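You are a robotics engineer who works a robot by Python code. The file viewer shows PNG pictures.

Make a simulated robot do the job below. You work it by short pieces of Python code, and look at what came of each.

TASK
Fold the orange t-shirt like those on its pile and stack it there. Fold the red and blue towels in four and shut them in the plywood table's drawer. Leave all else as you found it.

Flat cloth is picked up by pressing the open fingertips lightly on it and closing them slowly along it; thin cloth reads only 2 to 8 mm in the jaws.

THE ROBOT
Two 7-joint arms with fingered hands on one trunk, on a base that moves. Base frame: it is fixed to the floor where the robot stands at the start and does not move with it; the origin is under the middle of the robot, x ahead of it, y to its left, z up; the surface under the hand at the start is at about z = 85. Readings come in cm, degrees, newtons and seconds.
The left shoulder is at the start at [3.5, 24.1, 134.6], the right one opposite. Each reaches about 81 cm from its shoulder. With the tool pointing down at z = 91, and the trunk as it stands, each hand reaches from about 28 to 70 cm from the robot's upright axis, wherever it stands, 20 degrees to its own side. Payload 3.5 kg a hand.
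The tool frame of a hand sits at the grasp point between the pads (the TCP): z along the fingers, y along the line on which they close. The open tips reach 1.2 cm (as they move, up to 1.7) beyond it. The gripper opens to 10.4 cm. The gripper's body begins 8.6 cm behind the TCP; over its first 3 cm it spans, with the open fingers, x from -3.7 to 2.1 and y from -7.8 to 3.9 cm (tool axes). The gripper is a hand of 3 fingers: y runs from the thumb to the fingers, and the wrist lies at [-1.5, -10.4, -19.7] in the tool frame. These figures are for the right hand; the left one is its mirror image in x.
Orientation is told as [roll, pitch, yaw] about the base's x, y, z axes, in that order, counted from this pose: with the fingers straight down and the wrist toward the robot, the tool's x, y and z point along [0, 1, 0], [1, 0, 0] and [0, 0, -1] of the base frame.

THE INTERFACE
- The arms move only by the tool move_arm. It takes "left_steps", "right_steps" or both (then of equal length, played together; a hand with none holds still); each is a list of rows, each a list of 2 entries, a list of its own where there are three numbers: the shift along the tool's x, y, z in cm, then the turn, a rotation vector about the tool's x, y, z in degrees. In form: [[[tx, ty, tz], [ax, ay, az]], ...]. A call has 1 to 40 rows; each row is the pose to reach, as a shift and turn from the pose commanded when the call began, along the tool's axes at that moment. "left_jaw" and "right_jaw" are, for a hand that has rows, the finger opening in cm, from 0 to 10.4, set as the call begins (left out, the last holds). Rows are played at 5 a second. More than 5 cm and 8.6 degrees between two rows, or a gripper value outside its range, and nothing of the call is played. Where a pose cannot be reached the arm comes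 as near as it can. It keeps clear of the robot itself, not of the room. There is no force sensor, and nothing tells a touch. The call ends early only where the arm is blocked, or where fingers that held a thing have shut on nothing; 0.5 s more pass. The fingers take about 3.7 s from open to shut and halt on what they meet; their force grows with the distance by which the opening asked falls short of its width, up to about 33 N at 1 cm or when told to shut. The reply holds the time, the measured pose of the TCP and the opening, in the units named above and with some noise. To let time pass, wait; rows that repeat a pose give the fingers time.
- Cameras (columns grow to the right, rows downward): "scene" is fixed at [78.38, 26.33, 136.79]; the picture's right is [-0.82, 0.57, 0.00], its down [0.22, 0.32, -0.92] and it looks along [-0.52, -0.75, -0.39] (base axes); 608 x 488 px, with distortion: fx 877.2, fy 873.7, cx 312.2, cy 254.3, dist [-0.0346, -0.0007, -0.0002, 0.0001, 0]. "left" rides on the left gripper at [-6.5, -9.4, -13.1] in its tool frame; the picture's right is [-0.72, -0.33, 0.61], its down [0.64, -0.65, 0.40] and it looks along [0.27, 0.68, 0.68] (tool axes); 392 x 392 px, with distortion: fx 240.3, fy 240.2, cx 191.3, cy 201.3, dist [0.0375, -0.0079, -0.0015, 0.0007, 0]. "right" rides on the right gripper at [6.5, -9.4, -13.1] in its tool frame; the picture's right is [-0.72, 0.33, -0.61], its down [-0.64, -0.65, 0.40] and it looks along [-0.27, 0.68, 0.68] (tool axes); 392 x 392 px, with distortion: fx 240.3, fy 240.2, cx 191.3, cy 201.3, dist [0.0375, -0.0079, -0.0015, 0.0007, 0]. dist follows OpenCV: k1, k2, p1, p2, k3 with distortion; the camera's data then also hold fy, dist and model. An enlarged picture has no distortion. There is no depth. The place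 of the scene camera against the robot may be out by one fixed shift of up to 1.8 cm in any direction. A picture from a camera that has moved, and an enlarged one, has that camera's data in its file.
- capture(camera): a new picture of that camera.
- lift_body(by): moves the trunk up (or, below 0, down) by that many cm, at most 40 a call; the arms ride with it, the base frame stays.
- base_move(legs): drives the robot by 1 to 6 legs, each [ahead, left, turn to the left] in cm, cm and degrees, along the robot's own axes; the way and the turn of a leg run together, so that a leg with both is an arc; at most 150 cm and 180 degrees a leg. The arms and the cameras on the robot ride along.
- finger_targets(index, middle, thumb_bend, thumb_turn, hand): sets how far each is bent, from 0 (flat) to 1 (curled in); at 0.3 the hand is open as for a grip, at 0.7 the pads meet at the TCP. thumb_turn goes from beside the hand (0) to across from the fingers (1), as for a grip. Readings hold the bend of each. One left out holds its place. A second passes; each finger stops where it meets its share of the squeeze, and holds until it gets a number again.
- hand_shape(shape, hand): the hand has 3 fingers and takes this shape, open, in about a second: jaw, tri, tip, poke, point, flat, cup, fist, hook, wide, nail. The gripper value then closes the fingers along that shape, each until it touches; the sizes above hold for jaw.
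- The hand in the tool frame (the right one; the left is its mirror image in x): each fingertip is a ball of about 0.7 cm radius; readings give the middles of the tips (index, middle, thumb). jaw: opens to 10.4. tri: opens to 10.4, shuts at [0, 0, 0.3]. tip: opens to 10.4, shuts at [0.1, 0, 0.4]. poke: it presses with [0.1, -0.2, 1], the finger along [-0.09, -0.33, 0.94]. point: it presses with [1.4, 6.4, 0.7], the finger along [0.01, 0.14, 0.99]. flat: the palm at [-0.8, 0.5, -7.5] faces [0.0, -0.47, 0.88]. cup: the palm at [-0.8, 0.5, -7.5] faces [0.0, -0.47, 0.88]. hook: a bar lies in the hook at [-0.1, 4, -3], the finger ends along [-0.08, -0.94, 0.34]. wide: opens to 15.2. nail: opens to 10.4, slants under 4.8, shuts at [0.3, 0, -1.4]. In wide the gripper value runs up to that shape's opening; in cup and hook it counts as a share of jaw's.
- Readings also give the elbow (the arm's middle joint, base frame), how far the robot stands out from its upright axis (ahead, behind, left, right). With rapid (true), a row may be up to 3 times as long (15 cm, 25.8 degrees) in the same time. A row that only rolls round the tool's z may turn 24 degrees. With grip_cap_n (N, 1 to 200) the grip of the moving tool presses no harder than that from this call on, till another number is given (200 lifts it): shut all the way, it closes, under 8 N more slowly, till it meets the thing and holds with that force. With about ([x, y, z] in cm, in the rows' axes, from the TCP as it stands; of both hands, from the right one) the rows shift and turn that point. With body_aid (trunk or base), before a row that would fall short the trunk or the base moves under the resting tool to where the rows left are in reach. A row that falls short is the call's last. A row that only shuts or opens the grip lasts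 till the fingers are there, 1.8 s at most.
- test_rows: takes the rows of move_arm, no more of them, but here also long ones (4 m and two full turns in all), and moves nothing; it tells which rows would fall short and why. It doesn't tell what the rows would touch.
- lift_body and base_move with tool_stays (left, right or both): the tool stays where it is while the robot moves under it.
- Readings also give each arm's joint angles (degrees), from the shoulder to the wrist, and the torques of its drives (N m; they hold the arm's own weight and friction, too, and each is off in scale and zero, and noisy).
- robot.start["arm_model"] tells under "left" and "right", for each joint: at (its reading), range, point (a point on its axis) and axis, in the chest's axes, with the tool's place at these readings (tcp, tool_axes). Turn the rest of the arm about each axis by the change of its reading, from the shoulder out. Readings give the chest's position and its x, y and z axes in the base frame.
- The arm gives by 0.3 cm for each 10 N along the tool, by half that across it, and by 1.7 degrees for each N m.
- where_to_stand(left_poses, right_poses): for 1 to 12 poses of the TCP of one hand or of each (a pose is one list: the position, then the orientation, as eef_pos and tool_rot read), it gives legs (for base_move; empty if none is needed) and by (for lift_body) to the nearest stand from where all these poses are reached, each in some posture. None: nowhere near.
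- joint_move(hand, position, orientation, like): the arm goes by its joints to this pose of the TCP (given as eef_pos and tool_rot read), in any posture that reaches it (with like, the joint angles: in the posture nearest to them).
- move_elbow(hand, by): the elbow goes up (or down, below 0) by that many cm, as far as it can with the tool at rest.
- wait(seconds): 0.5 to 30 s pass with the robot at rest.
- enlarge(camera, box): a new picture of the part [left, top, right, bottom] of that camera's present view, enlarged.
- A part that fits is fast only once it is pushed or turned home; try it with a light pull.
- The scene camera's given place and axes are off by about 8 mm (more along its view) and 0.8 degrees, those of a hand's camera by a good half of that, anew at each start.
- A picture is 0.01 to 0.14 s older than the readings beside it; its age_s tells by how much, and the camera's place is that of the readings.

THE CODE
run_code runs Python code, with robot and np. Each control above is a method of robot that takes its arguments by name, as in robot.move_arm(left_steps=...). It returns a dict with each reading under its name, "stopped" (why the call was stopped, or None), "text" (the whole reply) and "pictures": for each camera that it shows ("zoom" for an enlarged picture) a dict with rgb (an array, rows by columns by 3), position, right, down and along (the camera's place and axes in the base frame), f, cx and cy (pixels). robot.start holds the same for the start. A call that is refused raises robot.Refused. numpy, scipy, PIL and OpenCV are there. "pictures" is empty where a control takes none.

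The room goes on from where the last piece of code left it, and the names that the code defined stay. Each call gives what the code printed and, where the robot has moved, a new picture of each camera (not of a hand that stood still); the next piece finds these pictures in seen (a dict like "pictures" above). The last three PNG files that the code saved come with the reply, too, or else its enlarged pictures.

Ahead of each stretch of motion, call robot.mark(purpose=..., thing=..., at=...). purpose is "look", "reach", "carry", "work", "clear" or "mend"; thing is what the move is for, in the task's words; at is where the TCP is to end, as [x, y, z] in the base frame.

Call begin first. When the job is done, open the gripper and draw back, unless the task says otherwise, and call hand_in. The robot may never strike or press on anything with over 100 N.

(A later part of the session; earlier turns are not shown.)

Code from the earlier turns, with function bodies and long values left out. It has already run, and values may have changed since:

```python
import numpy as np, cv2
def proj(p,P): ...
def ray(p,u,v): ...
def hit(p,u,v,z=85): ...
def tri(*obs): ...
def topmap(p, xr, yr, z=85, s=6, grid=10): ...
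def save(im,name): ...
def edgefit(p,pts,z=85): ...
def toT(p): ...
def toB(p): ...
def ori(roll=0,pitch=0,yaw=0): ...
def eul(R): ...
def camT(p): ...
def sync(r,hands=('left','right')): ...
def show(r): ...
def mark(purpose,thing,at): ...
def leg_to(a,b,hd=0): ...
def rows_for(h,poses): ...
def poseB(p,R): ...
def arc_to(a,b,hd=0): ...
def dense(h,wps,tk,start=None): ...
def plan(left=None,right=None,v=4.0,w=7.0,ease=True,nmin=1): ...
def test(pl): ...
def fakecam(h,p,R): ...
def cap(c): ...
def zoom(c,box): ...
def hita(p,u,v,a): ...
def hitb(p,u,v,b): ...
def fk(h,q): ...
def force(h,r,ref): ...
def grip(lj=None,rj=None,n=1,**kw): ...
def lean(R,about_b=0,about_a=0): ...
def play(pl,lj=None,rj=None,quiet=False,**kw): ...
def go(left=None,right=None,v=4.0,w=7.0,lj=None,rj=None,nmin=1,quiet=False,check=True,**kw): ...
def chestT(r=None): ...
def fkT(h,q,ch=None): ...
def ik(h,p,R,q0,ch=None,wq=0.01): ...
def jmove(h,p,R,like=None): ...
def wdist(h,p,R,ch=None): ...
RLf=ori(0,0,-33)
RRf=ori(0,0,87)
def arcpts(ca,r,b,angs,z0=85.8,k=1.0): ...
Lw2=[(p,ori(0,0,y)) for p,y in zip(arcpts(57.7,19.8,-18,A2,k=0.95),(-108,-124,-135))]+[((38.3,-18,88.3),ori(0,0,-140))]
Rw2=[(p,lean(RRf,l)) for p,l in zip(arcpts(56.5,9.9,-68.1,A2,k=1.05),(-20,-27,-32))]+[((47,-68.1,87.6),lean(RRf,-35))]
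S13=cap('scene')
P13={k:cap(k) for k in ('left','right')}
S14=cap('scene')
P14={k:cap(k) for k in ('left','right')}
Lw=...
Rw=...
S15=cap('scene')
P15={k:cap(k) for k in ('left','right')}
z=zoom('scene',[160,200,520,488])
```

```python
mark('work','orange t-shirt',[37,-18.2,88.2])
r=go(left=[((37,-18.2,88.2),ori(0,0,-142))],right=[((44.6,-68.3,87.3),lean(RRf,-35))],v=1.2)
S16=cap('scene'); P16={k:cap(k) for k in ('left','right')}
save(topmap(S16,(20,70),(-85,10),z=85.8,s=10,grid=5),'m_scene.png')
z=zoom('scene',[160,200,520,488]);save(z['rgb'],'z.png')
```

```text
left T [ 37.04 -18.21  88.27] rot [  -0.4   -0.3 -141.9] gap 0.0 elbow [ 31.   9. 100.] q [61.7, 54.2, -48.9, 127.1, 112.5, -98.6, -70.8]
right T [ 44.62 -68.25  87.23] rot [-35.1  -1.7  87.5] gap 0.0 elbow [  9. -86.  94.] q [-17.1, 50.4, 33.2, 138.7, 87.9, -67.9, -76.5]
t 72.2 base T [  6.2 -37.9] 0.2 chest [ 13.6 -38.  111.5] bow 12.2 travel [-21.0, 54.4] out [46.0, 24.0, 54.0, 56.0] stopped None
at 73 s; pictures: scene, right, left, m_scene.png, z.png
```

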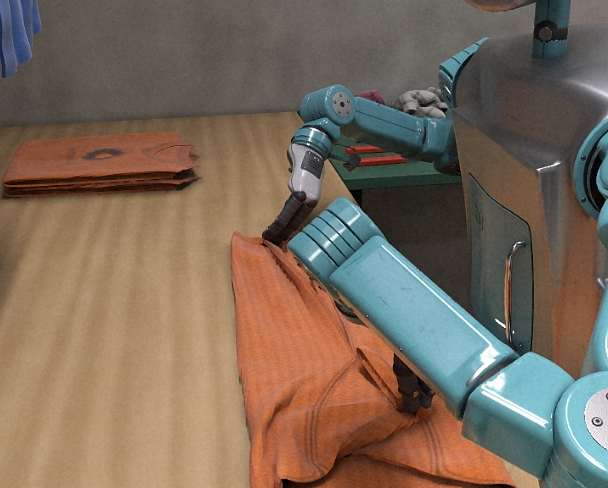

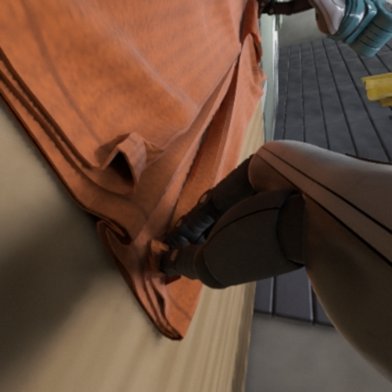

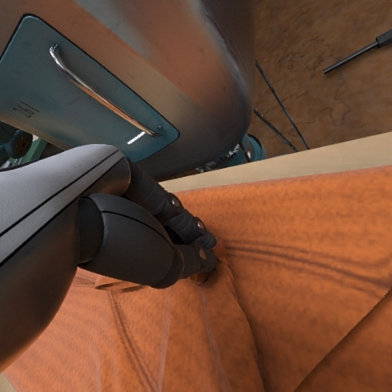

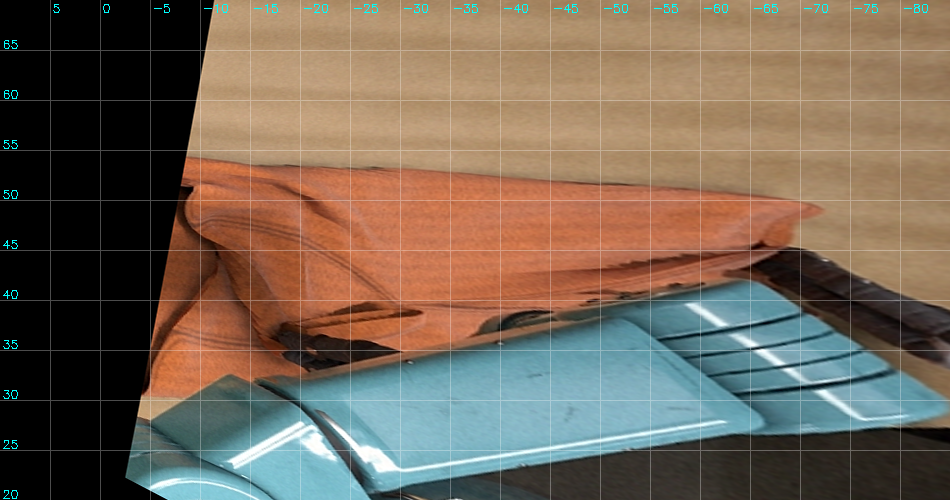

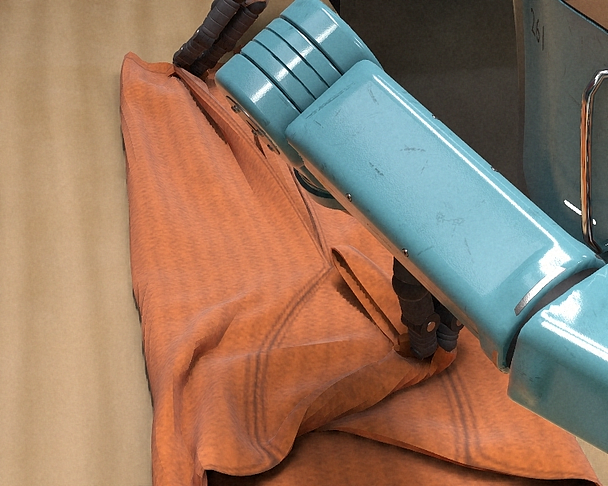

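```python
mark('mend','orange t-shirt',[77.8,-18,89.5])
Lw=[((46,-18,96.5),ori(0,0,-120)),((57.7,-18,104),ori(0,0,-90)),((69,-18,97.5),ori(0,0,-58)),((77.9,-18,89.3),RLf)]
Rw=[((50,-68.1,91.5),lean(RRf,-26)),((56.5,-68.1,95.2),lean(RRf,-14)),((62.5,-68.1,92),lean(RRf,-6)),((67,-68.1,88.2),RRf)]
r=go(left=Lw,right=Rw,v=3.2)
S17=cap('scene'); P17={k:cap(k) for k in ('left','right')}
save(topmap(S17,(20,85),(-85,10),z=85.4,s=10,grid=5),'m_scene.png')
save(topmap(P17['right'],(20,85),(-85,10),z=85.4,s=10,grid=5),'m_right.png')
```

```text
left T [ 77.91 -17.93  89.13] rot [ -0.3   0.5 -32.9] gap 0.0 elbow [ 43.  -4. 105.] q [86.3, 23.6, -56.0, 50.9, 69.7, -65.5, -13.9]
right T [ 66.99 -68.07  88.1 ] rot [-0.1  0.2 87.1] gap 0.0 elbow [ 40. -77. 103.] q [78.8, 33.8, -37.9, 49.8, 86.5, -98.0, -77.8]
t 76.7 base T [  6.2 -37.9] 0.2 chest [ 13.5 -38.  111.7] bow 12.1 travel [-21.0, 54.4] out [77.0, 24.0, 41.0, 47.0] stopped None
at 77 s; pictures: scene, right, left, m_scene.png, m_right.png
```

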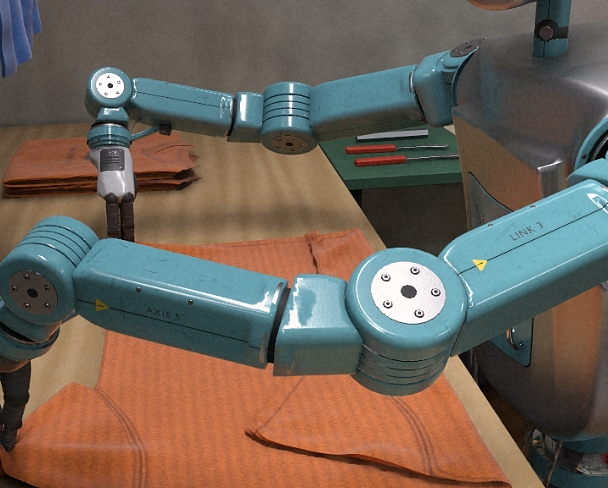

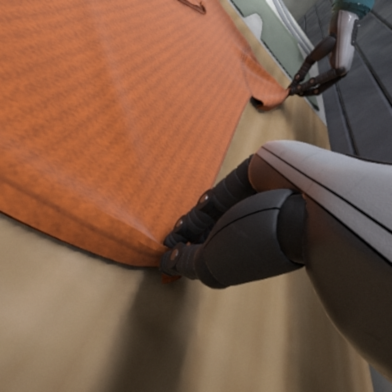

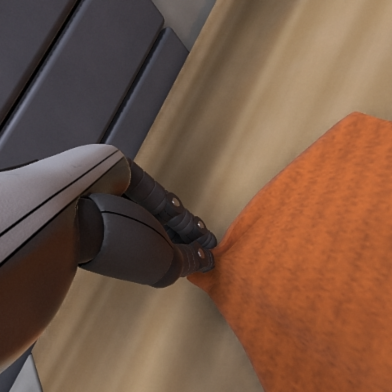

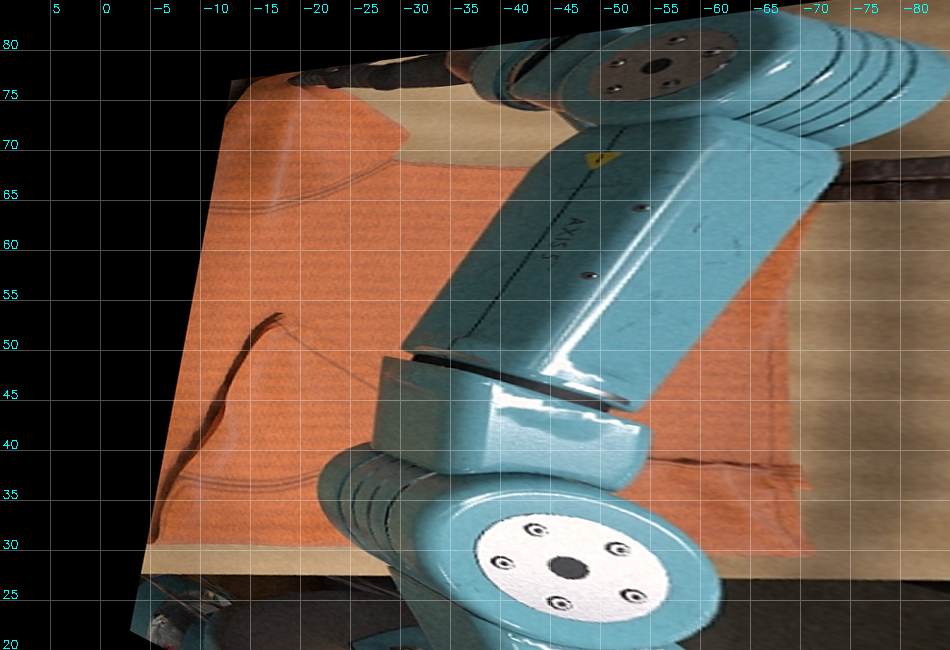

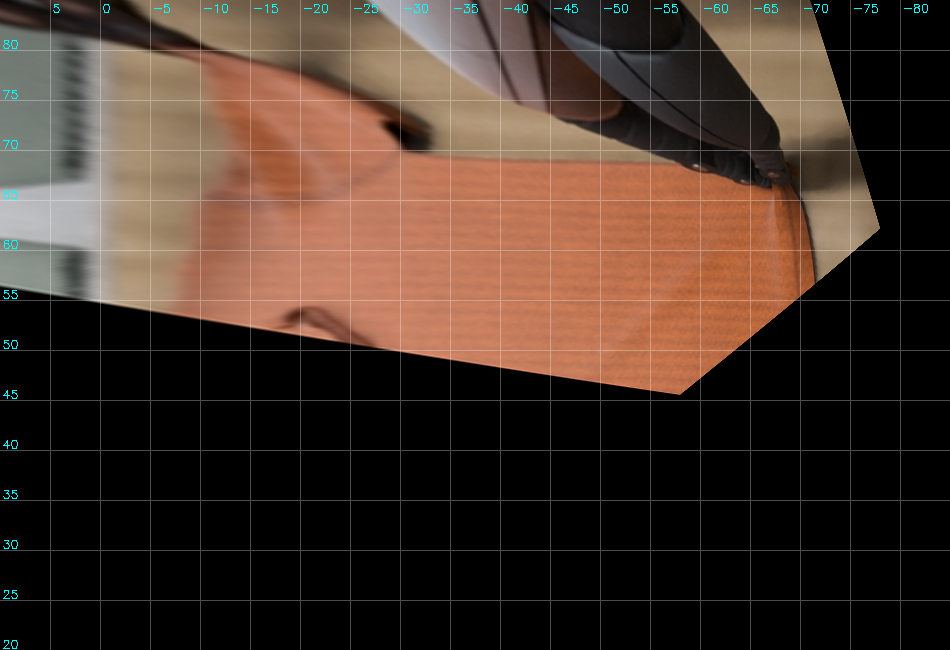

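```python
mark('work','orange t-shirt',[42.5,-18,90])
Lw=[((69.5,-18,97.3),ori(0,0,-55)),((59.3,-18,104.3),ori(0,0,-85)),((53,-18,100.4),ori(0,0,-102)),((47.2,-18,94.8),ori(0,0,-116)),((42.5,-18,90),ori(0,0,-125))]
Rw=[((63.3,-68.1,92),lean(RRf,-8)),((58.3,-68.1,95.2),lean(RRf,-20)),((55.5,-68.1,94),lean(RRf,-30)),((52.8,-68.1,91.6),lean(RRf,-38)),((50.6,-68.1,89.3),lean(RRf,-45))]
r=go(left=Lw,right=Rw,v=2.8)
S18=cap('scene'); P18={k:cap(k) for k in ('left','right')}
save(topmap(S18,(20,70),(-85,10),z=85.8,s=10,grid=5),'m_scene.png')
z=zoom('scene',[160,200,520,488]);save(z['rgb'],'z.png')
```

```text
left T [ 42.47 -17.94  90.01] rot [-3.000e-01 -1.000e-01 -1.249e+02] gap 0.0 elbow [ 32.   9. 101.] q [64.0, 54.1, -45.6, 118.8, 111.2, -95.5, -63.1]
right T [ 50.64 -68.1   89.23] rot [-44.7  -1.8  87.5] gap 0.0 elbow [ 12. -89.  98.] q [-12.8, 60.8, 24.4, 133.6, 86.4, -51.1, -78.5]
t 81.1 base T [  6.2 -37.9] 0.2 chest [ 13.6 -38.  111.6] bow 12.2 travel [-21.0, 54.4] out [50.0, 24.0, 55.0, 58.0] stopped None
at 82 s; pictures: scene, right, left, m_scene.png, z.png
```

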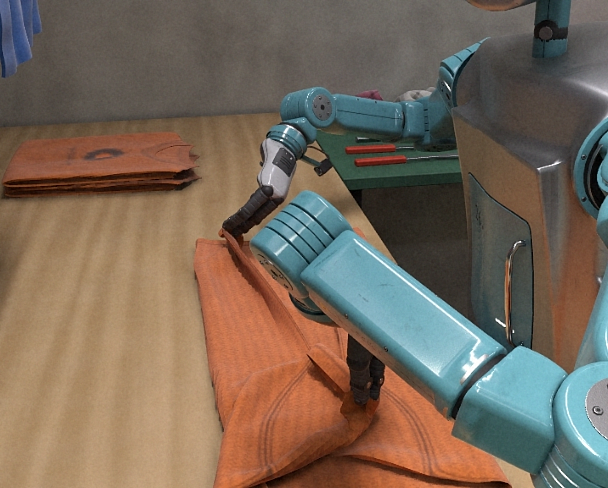

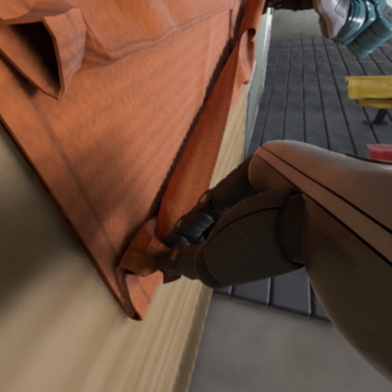

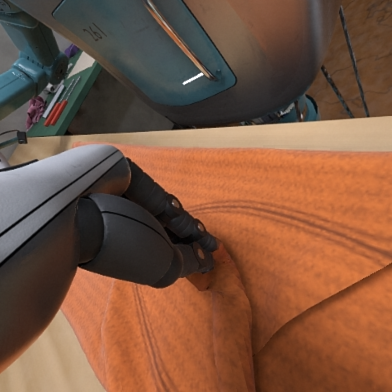

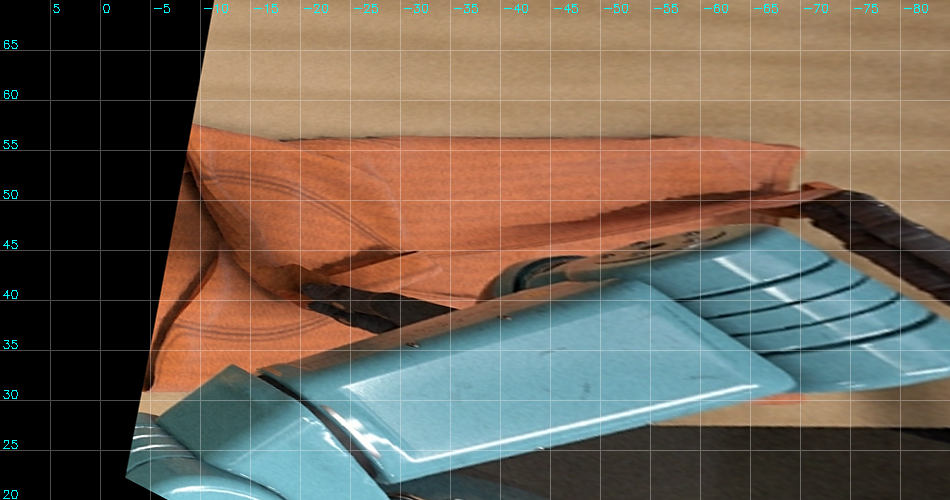

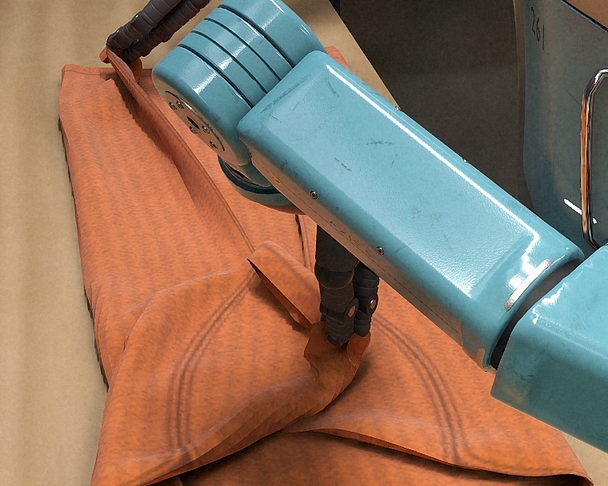

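```python
mark('work','orange t-shirt',[40.3,-18,89])
r=go(left=[((40.3,-18,89.2),ori(0,0,-122))],right=[((47.8,-68.2,88.9),lean(RRf,-45))],v=1.2,quiet=True)
mark('clear','orange t-shirt',[38,-16,96])
r=go(left=[((40.0,-18,89.4),None),((39,-17.6,90.5),None),((38.5,-16,97),ori(0,0,-105))],right=[((47.4,-68.3,89),None),((46,-68.6,90),None),((47,-70,96),lean(RRf,-15))],v=1.5,w=6,lj=3,rj=3)
S19=cap('scene'); P19={k:cap(k) for k in ('left','right')}
save(topmap(S19,(20,70),(-85,10),z=85.8,s=10,grid=5),'m_scene.png')
z=zoom('scene',[160,200,520,488]);save(z['rgb'],'z.png')
```

```text
left T [ 38.58 -15.99  97.12] rot [-1.000e-01 -3.000e-01 -1.049e+02] gap 3.16 elbow [ 26.  14. 106.] q [66.2, 69.9, -36.2, 131.9, 121.0, -85.7, -43.3]
right T [ 47.06 -69.96  95.91] rot [-14.9  -0.6  87. ] gap 3.1 elbow [ 18. -92. 111.] q [-12.3, 87.7, 34.2, 122.1, 118.2, -67.4, -63.6]
t 85.0 base T [  6.2 -37.9] 0.2 chest [ 13.6 -38.  111.6] bow 12.2 travel [-21.0, 54.4] out [43.0, 24.0, 59.0, 61.0] stopped None
at 85 s; pictures: scene, right, left, m_scene.png, z.png
```

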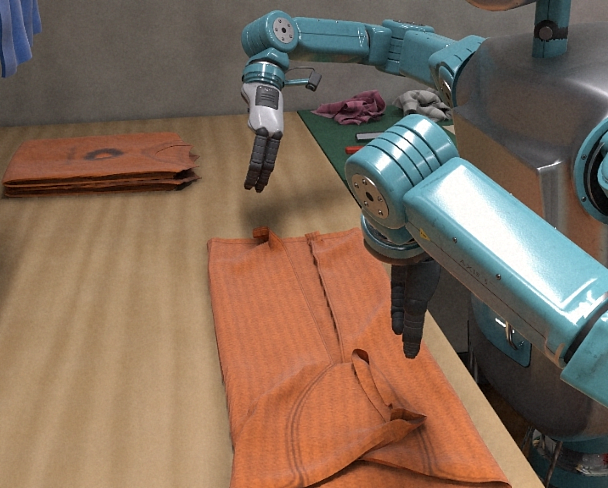

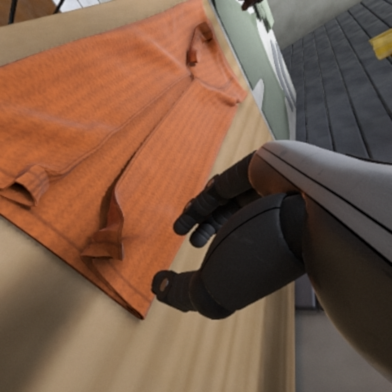

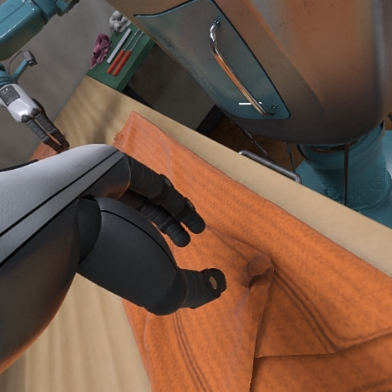

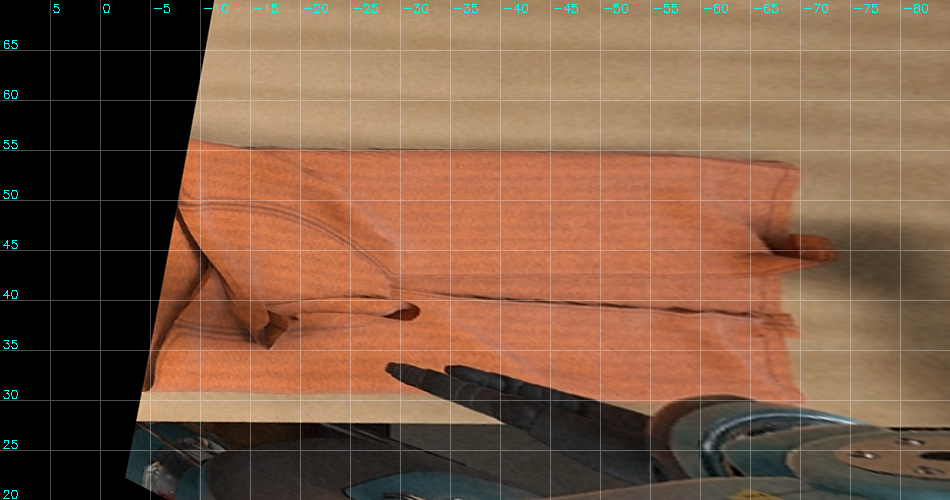

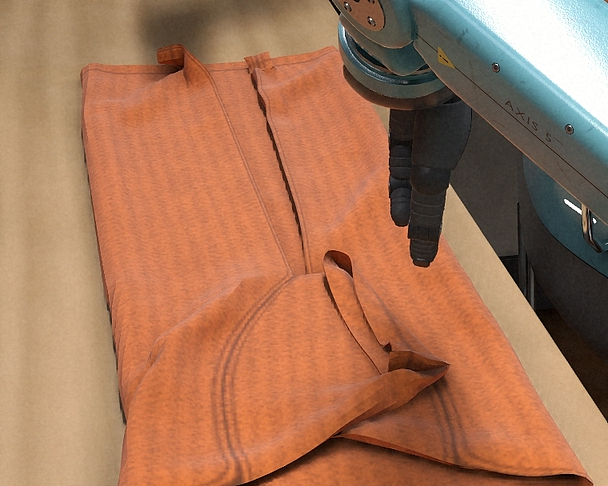

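```python
ZR=zoom('right',[0,150,170,320]); ZL=zoom('left',[200,210,370,380])
ZS1=zoom('scene',[230,205,330,285]); ZS2=zoom('scene',[320,335,460,447])
save(np.hstack([cv2.resize(ZR['rgb'],(784,784)),cv2.resize(ZL['rgb'],(784,784))]),'a.png')
save(np.hstack([ZS1['rgb'][:486],ZS2['rgb'][:486]]),'b.png')
print(ZS1['rgb'].shape,ZS2['rgb'].shape)
```

```text
(486, 608, 3) (486, 608, 3)
at 85 s; pictures: a.png, b.png
```

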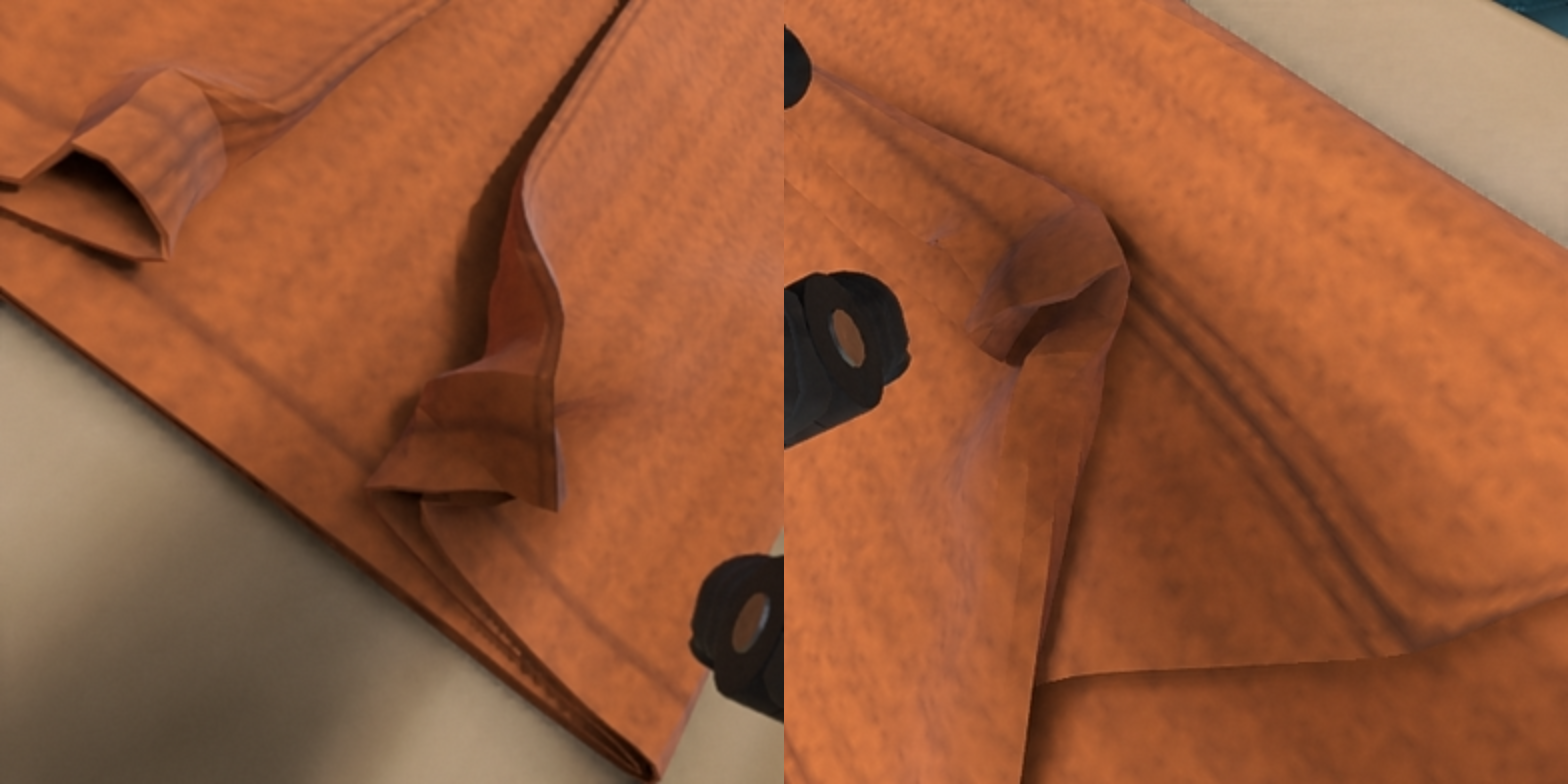

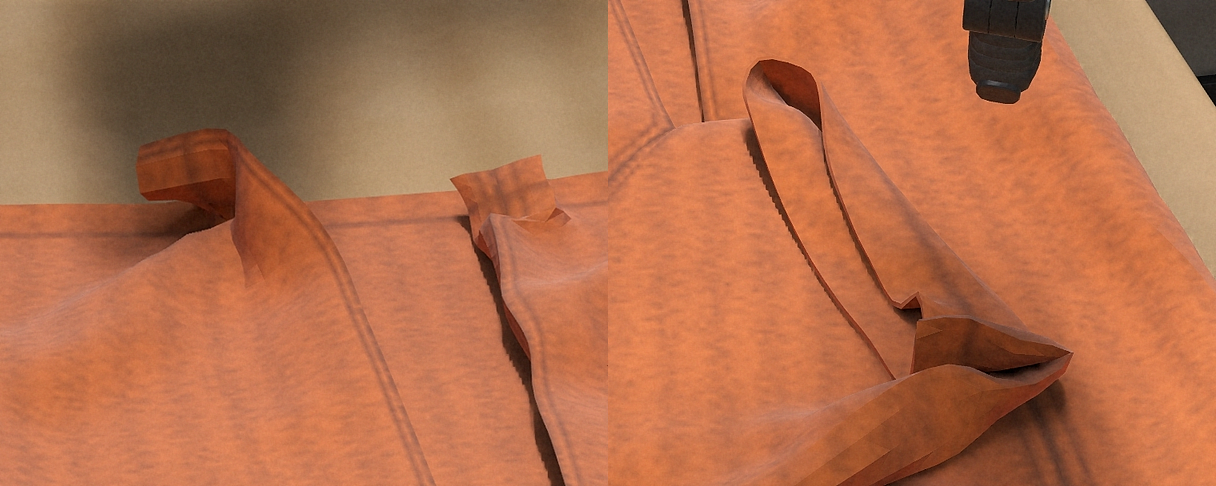

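```python
print('hem corner',tri((ZR,278,254),(ZS1,140,146)),tri((ZR,278,186),(ZS1,232,133)))
for z in (86,87,88,89,90): print(z,hit(ZR,278,254,z).round(1),hit(ZR,278,186,z).round(1),hit(ZR,185,243,z).round(1),hit(ZR,262,90,z).round(1),'|',hit(ZS1,140,146,z).round(1),hit(ZS1,232,133,z).round(1))
print('tip',tri((ZL,168,133),(ZS2,464,353)),tri((ZL,111,182),(ZS2,310,320)))
for z in (86,87,88,89,90): print(z,hit(ZL,168,133,z).round(1),hit(ZL,111,182,z).round(1),'|',hit(ZS2,464,353,z).round(1),hit(ZS2,310,320,z).round(1))
# frame offsets: hem far fold corner, seen by both
print(hit(P19['right'],141,319,85.4),hit(S19,208,243,85.4))
```

```text
hem corner (array([ 47.15342144, -69.36954579,  87.32118422]), [0.59, 0.59]) (array([ 45.09054142, -67.59233689,  88.1819629 ]), [0.65, 0.65])
86 [ 48.5 -68.8  86. ] [ 46.8 -66.3  86. ] [ 44.8 -70.8  86. ] [ 43.6 -63.2  86. ] | [ 46.3 -72.   86. ] [ 43.8 -72.5  86. ]
87 [ 48.  -69.3  87. ] [ 46.3 -66.9  87. ] [ 44.4 -71.2  87. ] [ 43.3 -64.   87. ] | [ 46.6 -69.5  87. ] [ 44.2 -69.9  87. ]
88 [ 47.4 -69.7  88. ] [ 45.9 -67.5  88. ] [ 44.  -71.6  88. ] [ 42.9 -64.7  88. ] | [ 46.9 -67.   88. ] [ 44.5 -67.4  88. ]
89 [ 46.9 -70.2  89. ] [ 45.4 -68.1  89. ] [ 43.7 -72.   89. ] [ 42.6 -65.5  89. ] | [ 47.2 -64.4  89. ] [ 44.8 -64.9  89. ]
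90 [ 46.3 -70.7  90. ] [ 44.9 -68.7  90. ] [ 43.3 -72.4  90. ] [ 42.3 -66.2  90. ] | [ 47.4 -61.9  90. ] [ 45.2 -62.3  90. ]
tip (array([ 36.32802614, -14.91752126,  87.49985545]), [0.71, 0.71]) (array([ 39.57671135, -15.22387068,  88.42570222]), [0.31, 0.31])
86 [ 37.1 -16.   86. ] [ 40.4 -16.6  86. ] | [ 35.1 -16.4  86. ] [ 38.3 -18.4  86. ]
87 [ 37.  -15.6  87. ] [ 40.2 -16.1  87. ] | [ 35.6 -15.   87. ] [ 38.8 -17.   87. ]
88 [ 36.9 -15.1  88. ] [ 39.9 -15.6  88. ] | [ 36.1 -13.6  88. ] [ 39.2 -15.5  88. ]
89 [ 36.8 -14.7  89. ] [ 39.7 -15.2  89. ] | [ 36.6 -12.1  89. ] [ 39.7 -14.   89. ]
90 [ 36.7 -14.3  90. ] [ 39.5 -14.7  90. ] | [ 37.1 -10.7  90. ] [ 40.1 -12.6  90. ]
[ 54.28581813 -72.02648884  85.4       ] [ 53.64256664 -68.95056073  85.4       ]
at 85 s; pictures: none, as the robot has not moved
```

```python
mark('mend','orange t-shirt',[38.1,-15.6,88.1])
RLg=ori(0,0,-90); RRg=ori(0,0,15)
r=go(left=[((38.1,-15.6,92.5),RLg),((38.1,-15.6,88.0),RLg)],right=[((45.9,-69.2,93.5),RRg),((45.9,-69.2,88.1),RRg)],v=2.5,w=8,lj=4.2,rj=4.8)
z=zoom('left',[130,170,290,330]);z=zoom('right',[100,170,260,330])
```

```text
left T [ 38.08 -15.58  88.08] rot [ -0.4  -0.1 -89.9] gap 4.19 elbow [ 21.  16. 107.] q [49.0, 81.6, -42.0, 138.5, 105.9, -62.7, -41.7]
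right T [ 45.92 -69.13  87.96] rot [ 0.2  0.1 15.1] gap 4.84 elbow [ 15. -92. 106.] q [-22.4, 79.8, 29.8, 143.2, 59.6, -62.9, 37.1]
t 88.0 base T [  6.2 -37.9] 0.2 chest [ 13.6 -38.  111.5] bow 12.2 travel [-21.0, 54.4] out [47.0, 24.0, 60.0, 61.0] stopped None
at 88 s; pictures: scene, right, left, 195_zoom.png, 196_zoom.png
```

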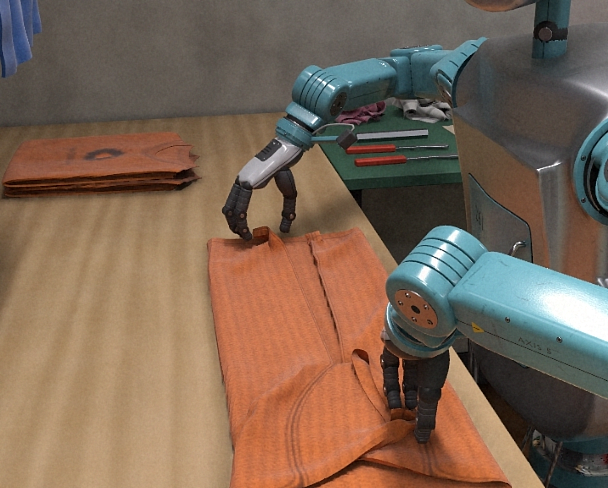

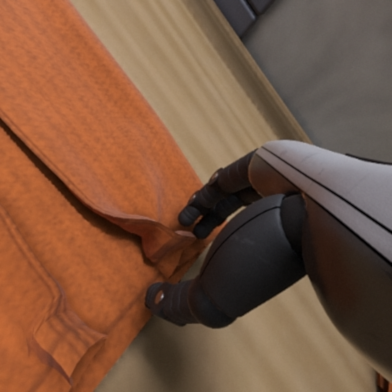

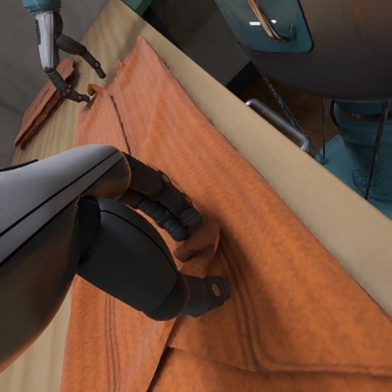

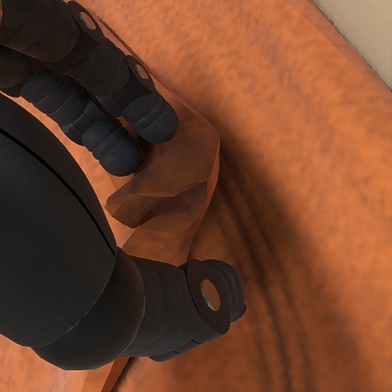

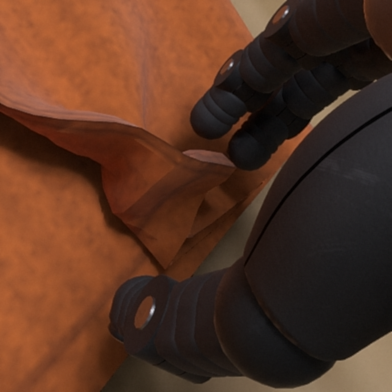

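```python
mark('mend','orange t-shirt',[47,-17,97])
r=grip(0,0,quiet=True)
r=go(left=[((47,-17,97),ori(0,0,-85))],right=[((51,-69.2,93),RRg)],v=2.5)
z=zoom('scene',[160,180,520,468])
```

```text
left T [ 47.03 -16.98  97.07] rot [ -0.4   0.1 -85.1] gap 0.0 elbow [ 30.  12. 105.] q [71.3, 61.7, -40.7, 120.9, 107.6, -83.7, -29.0]
right T [ 51.04 -69.13  92.97] rot [ 0.  -0.2 15.1] gap 0.0 elbow [ 20. -92. 114.] q [-18.1, 96.9, 30.8, 133.7, 71.6, -55.5, 40.0]
t 93.3 base T [  6.2 -37.9] 0.2 chest [ 13.5 -38.  111.6] bow 12.2 travel [-21.0, 54.4] out [50.0, 24.0, 57.0, 61.0] stopped None
at 93 s; pictures: scene, right, left, 201_zoom.png
```

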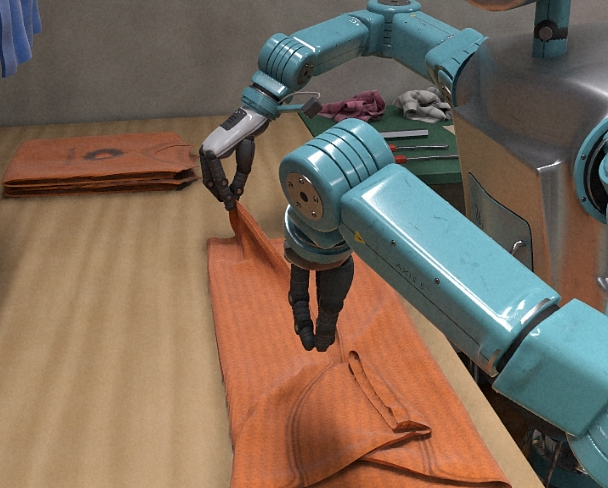

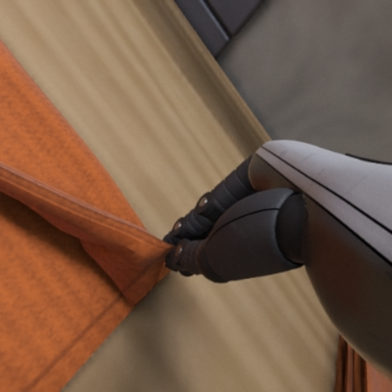

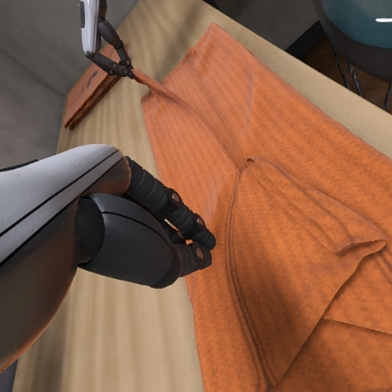

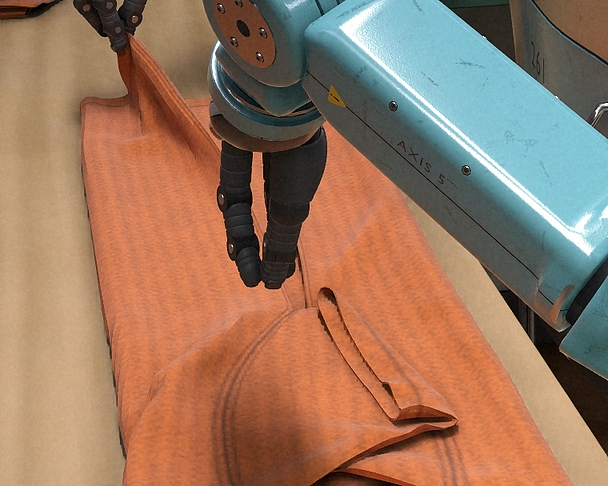

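```python
ZL=zoom('left',[262,170,392,300]); ZS2=zoom('scene',[340,360,460,456])
save(np.hstack([cv2.resize(ZL['rgb'],(486,486)),ZS2['rgb'][:486]]),'a.png')
P20=cap('left')
save(topmap(P20,(28,58),(-35,-5),z=87.3,s=24,grid=5),'m.png')
for z in (86.5,87,87.5,88): print(z,hit(P20,385,242,z).round(1),hit(P20,337,252,z).round(1),hit(S19,431,431,z).round(1))
```

```text
86.5 [ 36.6 -14.7  86.5] [ 39.8 -15.7  86.5] [ 35.8 -13.1  86.5]
87 [ 36.6 -14.6  87. ] [ 39.8 -15.5  87. ] [ 36.  -12.5  87. ]
87.5 [ 36.7 -14.4  87.5] [ 39.8 -15.4  87.5] [ 36.3 -11.8  87.5]
88 [ 36.8 -14.3  88. ] [ 39.8 -15.2  88. ] [ 36.5 -11.1  88. ]
at 93 s; pictures: a.png, m.png
```

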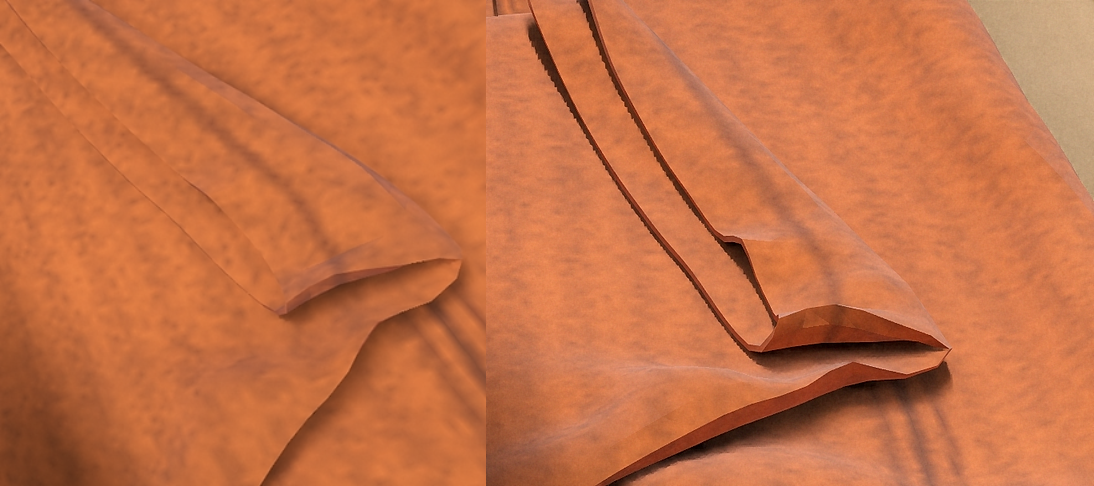

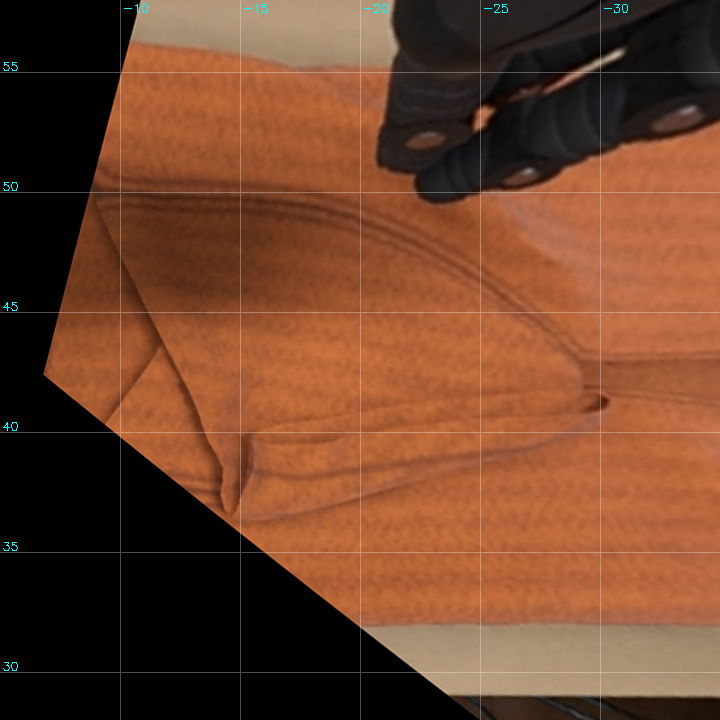

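```python
mark('mend','orange t-shirt',[38.8,-16.3,87.15])
r=go(left=[((39.2,-16.3,91),RLg),((38.8,-16.3,87.1),RLg)],v=2.2,lj=3.6,quiet=True)
r=grip(lj=0,quiet=True); print(r['left_fingertips'])
r=go(left=[((39.5,-16.4,89.5),RLg),((44,-16.8,94),ori(0,0,-86))],v=1.8)
z=zoom('scene',[200,250,500,488]);z=zoom('left',[130,130,390,390])
```

```text
[[-0.7, 0.31, 0.38], [1.1, -0.07, 0.33], [0.12, -0.72, 0.25]]
left T [ 43.99 -16.81  94.04] rot [ -0.5  -0.1 -86. ] gap 0.0 elbow [ 27.  13. 105.] q [64.3, 68.1, -40.6, 128.2, 107.4, -77.1, -31.0]
right T [ 51.05 -69.14  92.94] rot [ 0.  -0.2 15.1] gap 0.0 elbow [ 20. -92. 114.] q [-18.1, 96.9, 30.8, 133.8, 71.6, -55.6, 40.0]
t 99.5 base T [  6.2 -37.9] 0.2 chest [ 13.6 -38.  111.6] bow 12.2 travel [-21.0, 54.4] out [50.0, 24.0, 59.0, 61.0] stopped None
at 100 s; pictures: scene, left, 211_zoom.png, 212_zoom.png
```

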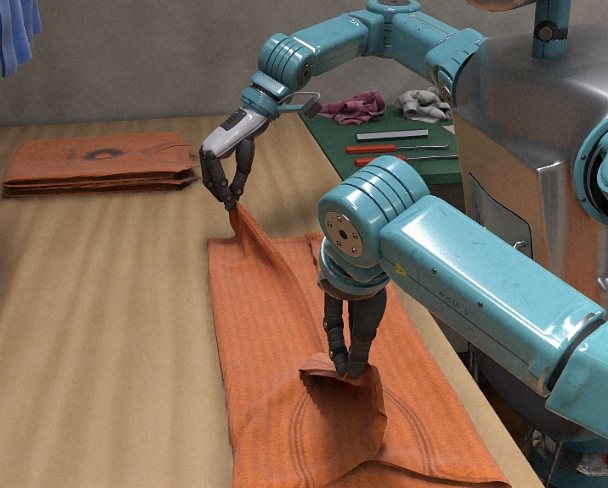

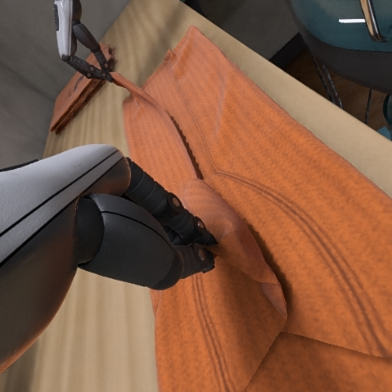

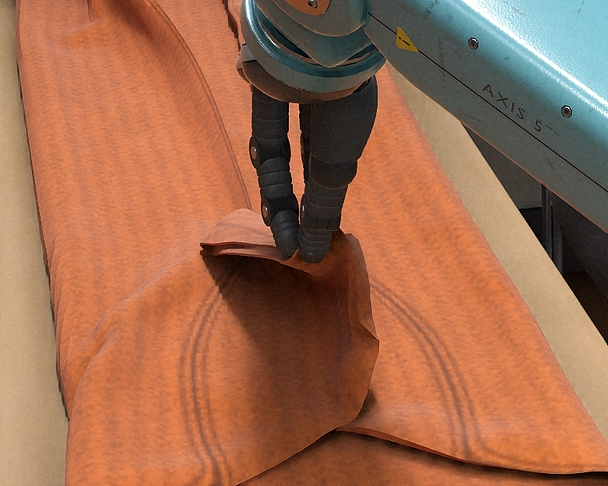

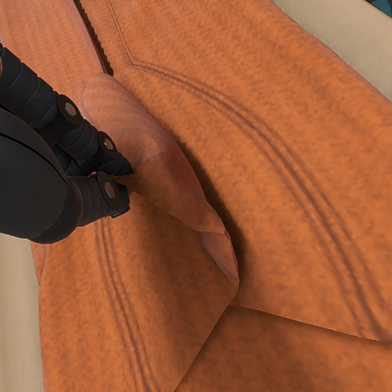

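```python
mark('mend','orange t-shirt',[77.5,-19.5,92])
Lw=[((51,-18,101.5),ori(0,0,-85)),((58,-19,106),ori(0,0,-80)),((68.5,-19.5,100),lean(ori(0,0,-72),-8)),((77.5,-19.5,92),lean(ori(0,0,-68),-16))]
Rw=[((53.5,-69.3,94.8),RRg),((56.5,-69.5,96),RRg),((62,-69.7,92.7),RRg),((66.3,-69.8,88.6),RRg)]
r=go(left=Lw,right=Rw,v=3.2)
S21=cap('scene'); P21={k:cap(k) for k in ('left','right')}
save(topmap(S21,(20,85),(-85,10),z=85.4,s=10,grid=5),'m_scene.png')
```

```text
left T [ 77.51 -19.48  91.81] rot [ 14.3  -5.7 -68.9] gap 0.0 elbow [ 43.  -3. 105.] q [85.4, 24.8, -50.5, 52.1, 83.2, -67.4, -57.5]
right T [ 66.33 -69.74  88.5 ] rot [ 0.1 -0.1 15.2] gap 0.0 elbow [ 34. -85. 120.] q [-46.2, 127.2, 38.6, 96.8, 87.2, -29.5, 31.0]
t 103.1 base T [  6.2 -37.9] 0.2 chest [ 13.5 -38.  111.6] bow 12.2 travel [-21.0, 54.4] out [74.0, 24.0, 42.0, 55.0] stopped None
at 103 s; pictures: scene, right, left, m_scene.png
```

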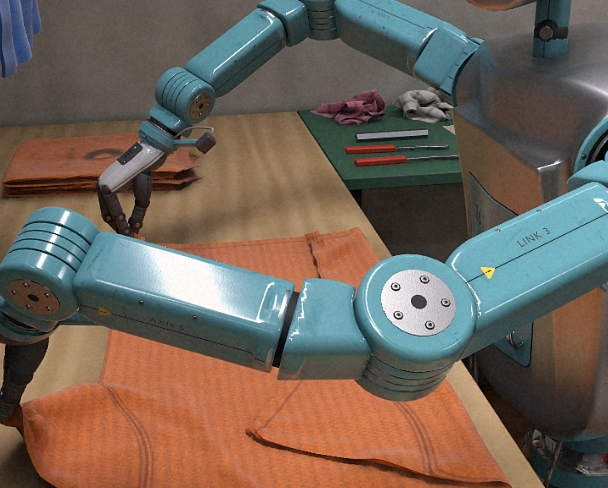

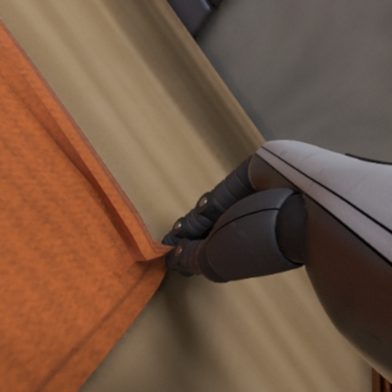

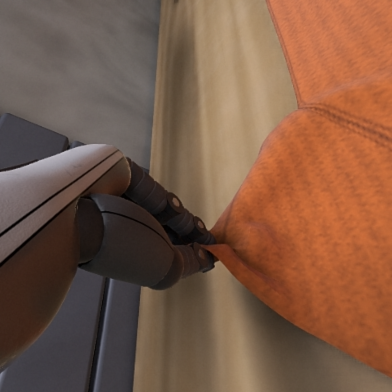

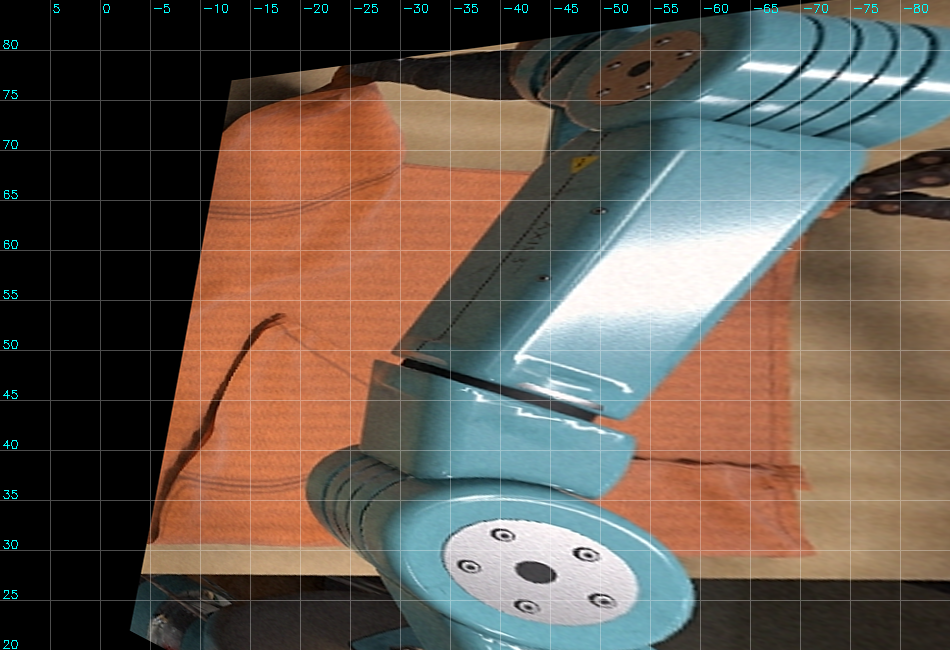

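```python
mark('work','orange t-shirt',[43,-19.5,89.6])
Lw=[((70,-19.5,97.5),lean(ori(0,0,-78),-10)),((61.3,-19.5,104),lean(ori(0,0,-88),-10)),((55,-19.5,100.4),lean(ori(0,0,-92),-16)),((49,-19.5,94.7),lean(ori(0,0,-94),-22)),((43.2,-19.5,89.7),lean(ori(0,0,-95),-24))]
Rw=[((63.6,-69.8,91),ori(0,0,15)),((60.3,-69.8,93.4),ori(0,-4,15)),((57.6,-69.8,92.2),ori(0,-10,14)),((55.2,-69.8,90.1),ori(0,-17,12)),((53.2,-69.8,88.3),ori(0,-24,10))]
r=go(left=Lw,right=Rw,v=2.8)
S22=cap('scene'); P22={k:cap(k) for k in ('left','right')}
save(topmap(S22,(20,70),(-85,10),z=85.8,s=10,grid=5),'m_scene.png')
z=zoom('scene',[160,200,520,488]);save(z['rgb'],'z.png')
```

```text
Traceback (most recent call last):
  File "code58", line 5, in <module>
    r=go(left=Lw,right=Rw,v=2.8)
  File "code33", line 22, in go
    if not t.startswith('every'): raise RuntimeError(t)
                                  ^^^^^^^^^^^^^^^^^^^^^
RuntimeError: left hand would fall short: row 17 (row 17: joint 4 at its end (1 is at the shoulder); short by 1.0 cm and 0.0 degrees; the last pose is in reach with the trunk moved by 5.0 cm; with body_aid the robot looks for a place from which the rows are in reach)
left fingertips at the last pose, as now bent (base frame): [[30.8, -35.5, 89.1], [32.5, -35.9, 89.9], [31.8, -35.1, 89.5]]
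right fingertips at the last pose, as now bent (base frame): [[20.5, -85.0, 88.0], [19.3, -86.4, 87.9], [19.6, -85.6, 87.8]]
at 103 s; pictures: scene
```

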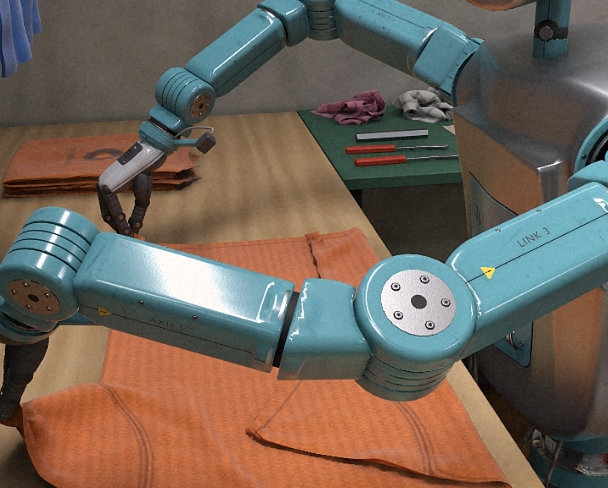

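```python
Lw[-2]=((49,-19.5,94.7),lean(ori(0,0,-97),-17)); Lw[-1]=((43.2,-19.5,89.7),lean(ori(0,0,-102),-15))
r=go(left=Lw,right=Rw,v=2.8)
S22=cap('scene'); P22={k:cap(k) for k in ('left','right')}
save(topmap(S22,(20,70),(-85,10),z=85.8,s=10,grid=5),'m_scene.png')
z=zoom('scene',[160,200,520,488]);save(z['rgb'],'z.png')
```

```text
left T [ 43.16 -19.48  89.72] rot [  14.3    2.9 -101.5] gap 0.0 elbow [ 27.  13. 103.] q [58.4, 67.3, -44.3, 137.2, 94.6, -69.7, -45.0]
right T [ 53.21 -69.75  88.23] rot [ -0.2 -24.   10. ] gap 0.0 elbow [ 15. -92. 107.] q [-34.1, 82.0, 25.9, 139.4, 15.9, -39.6, 66.9]
t 107.3 base T [  6.2 -37.9] 0.2 chest [ 13.6 -38.  111.6] bow 12.2 travel [-21.0, 54.4] out [50.0, 24.0, 58.0, 61.0] stopped None
at 108 s; pictures: scene, right, left, m_scene.png, z.png
```

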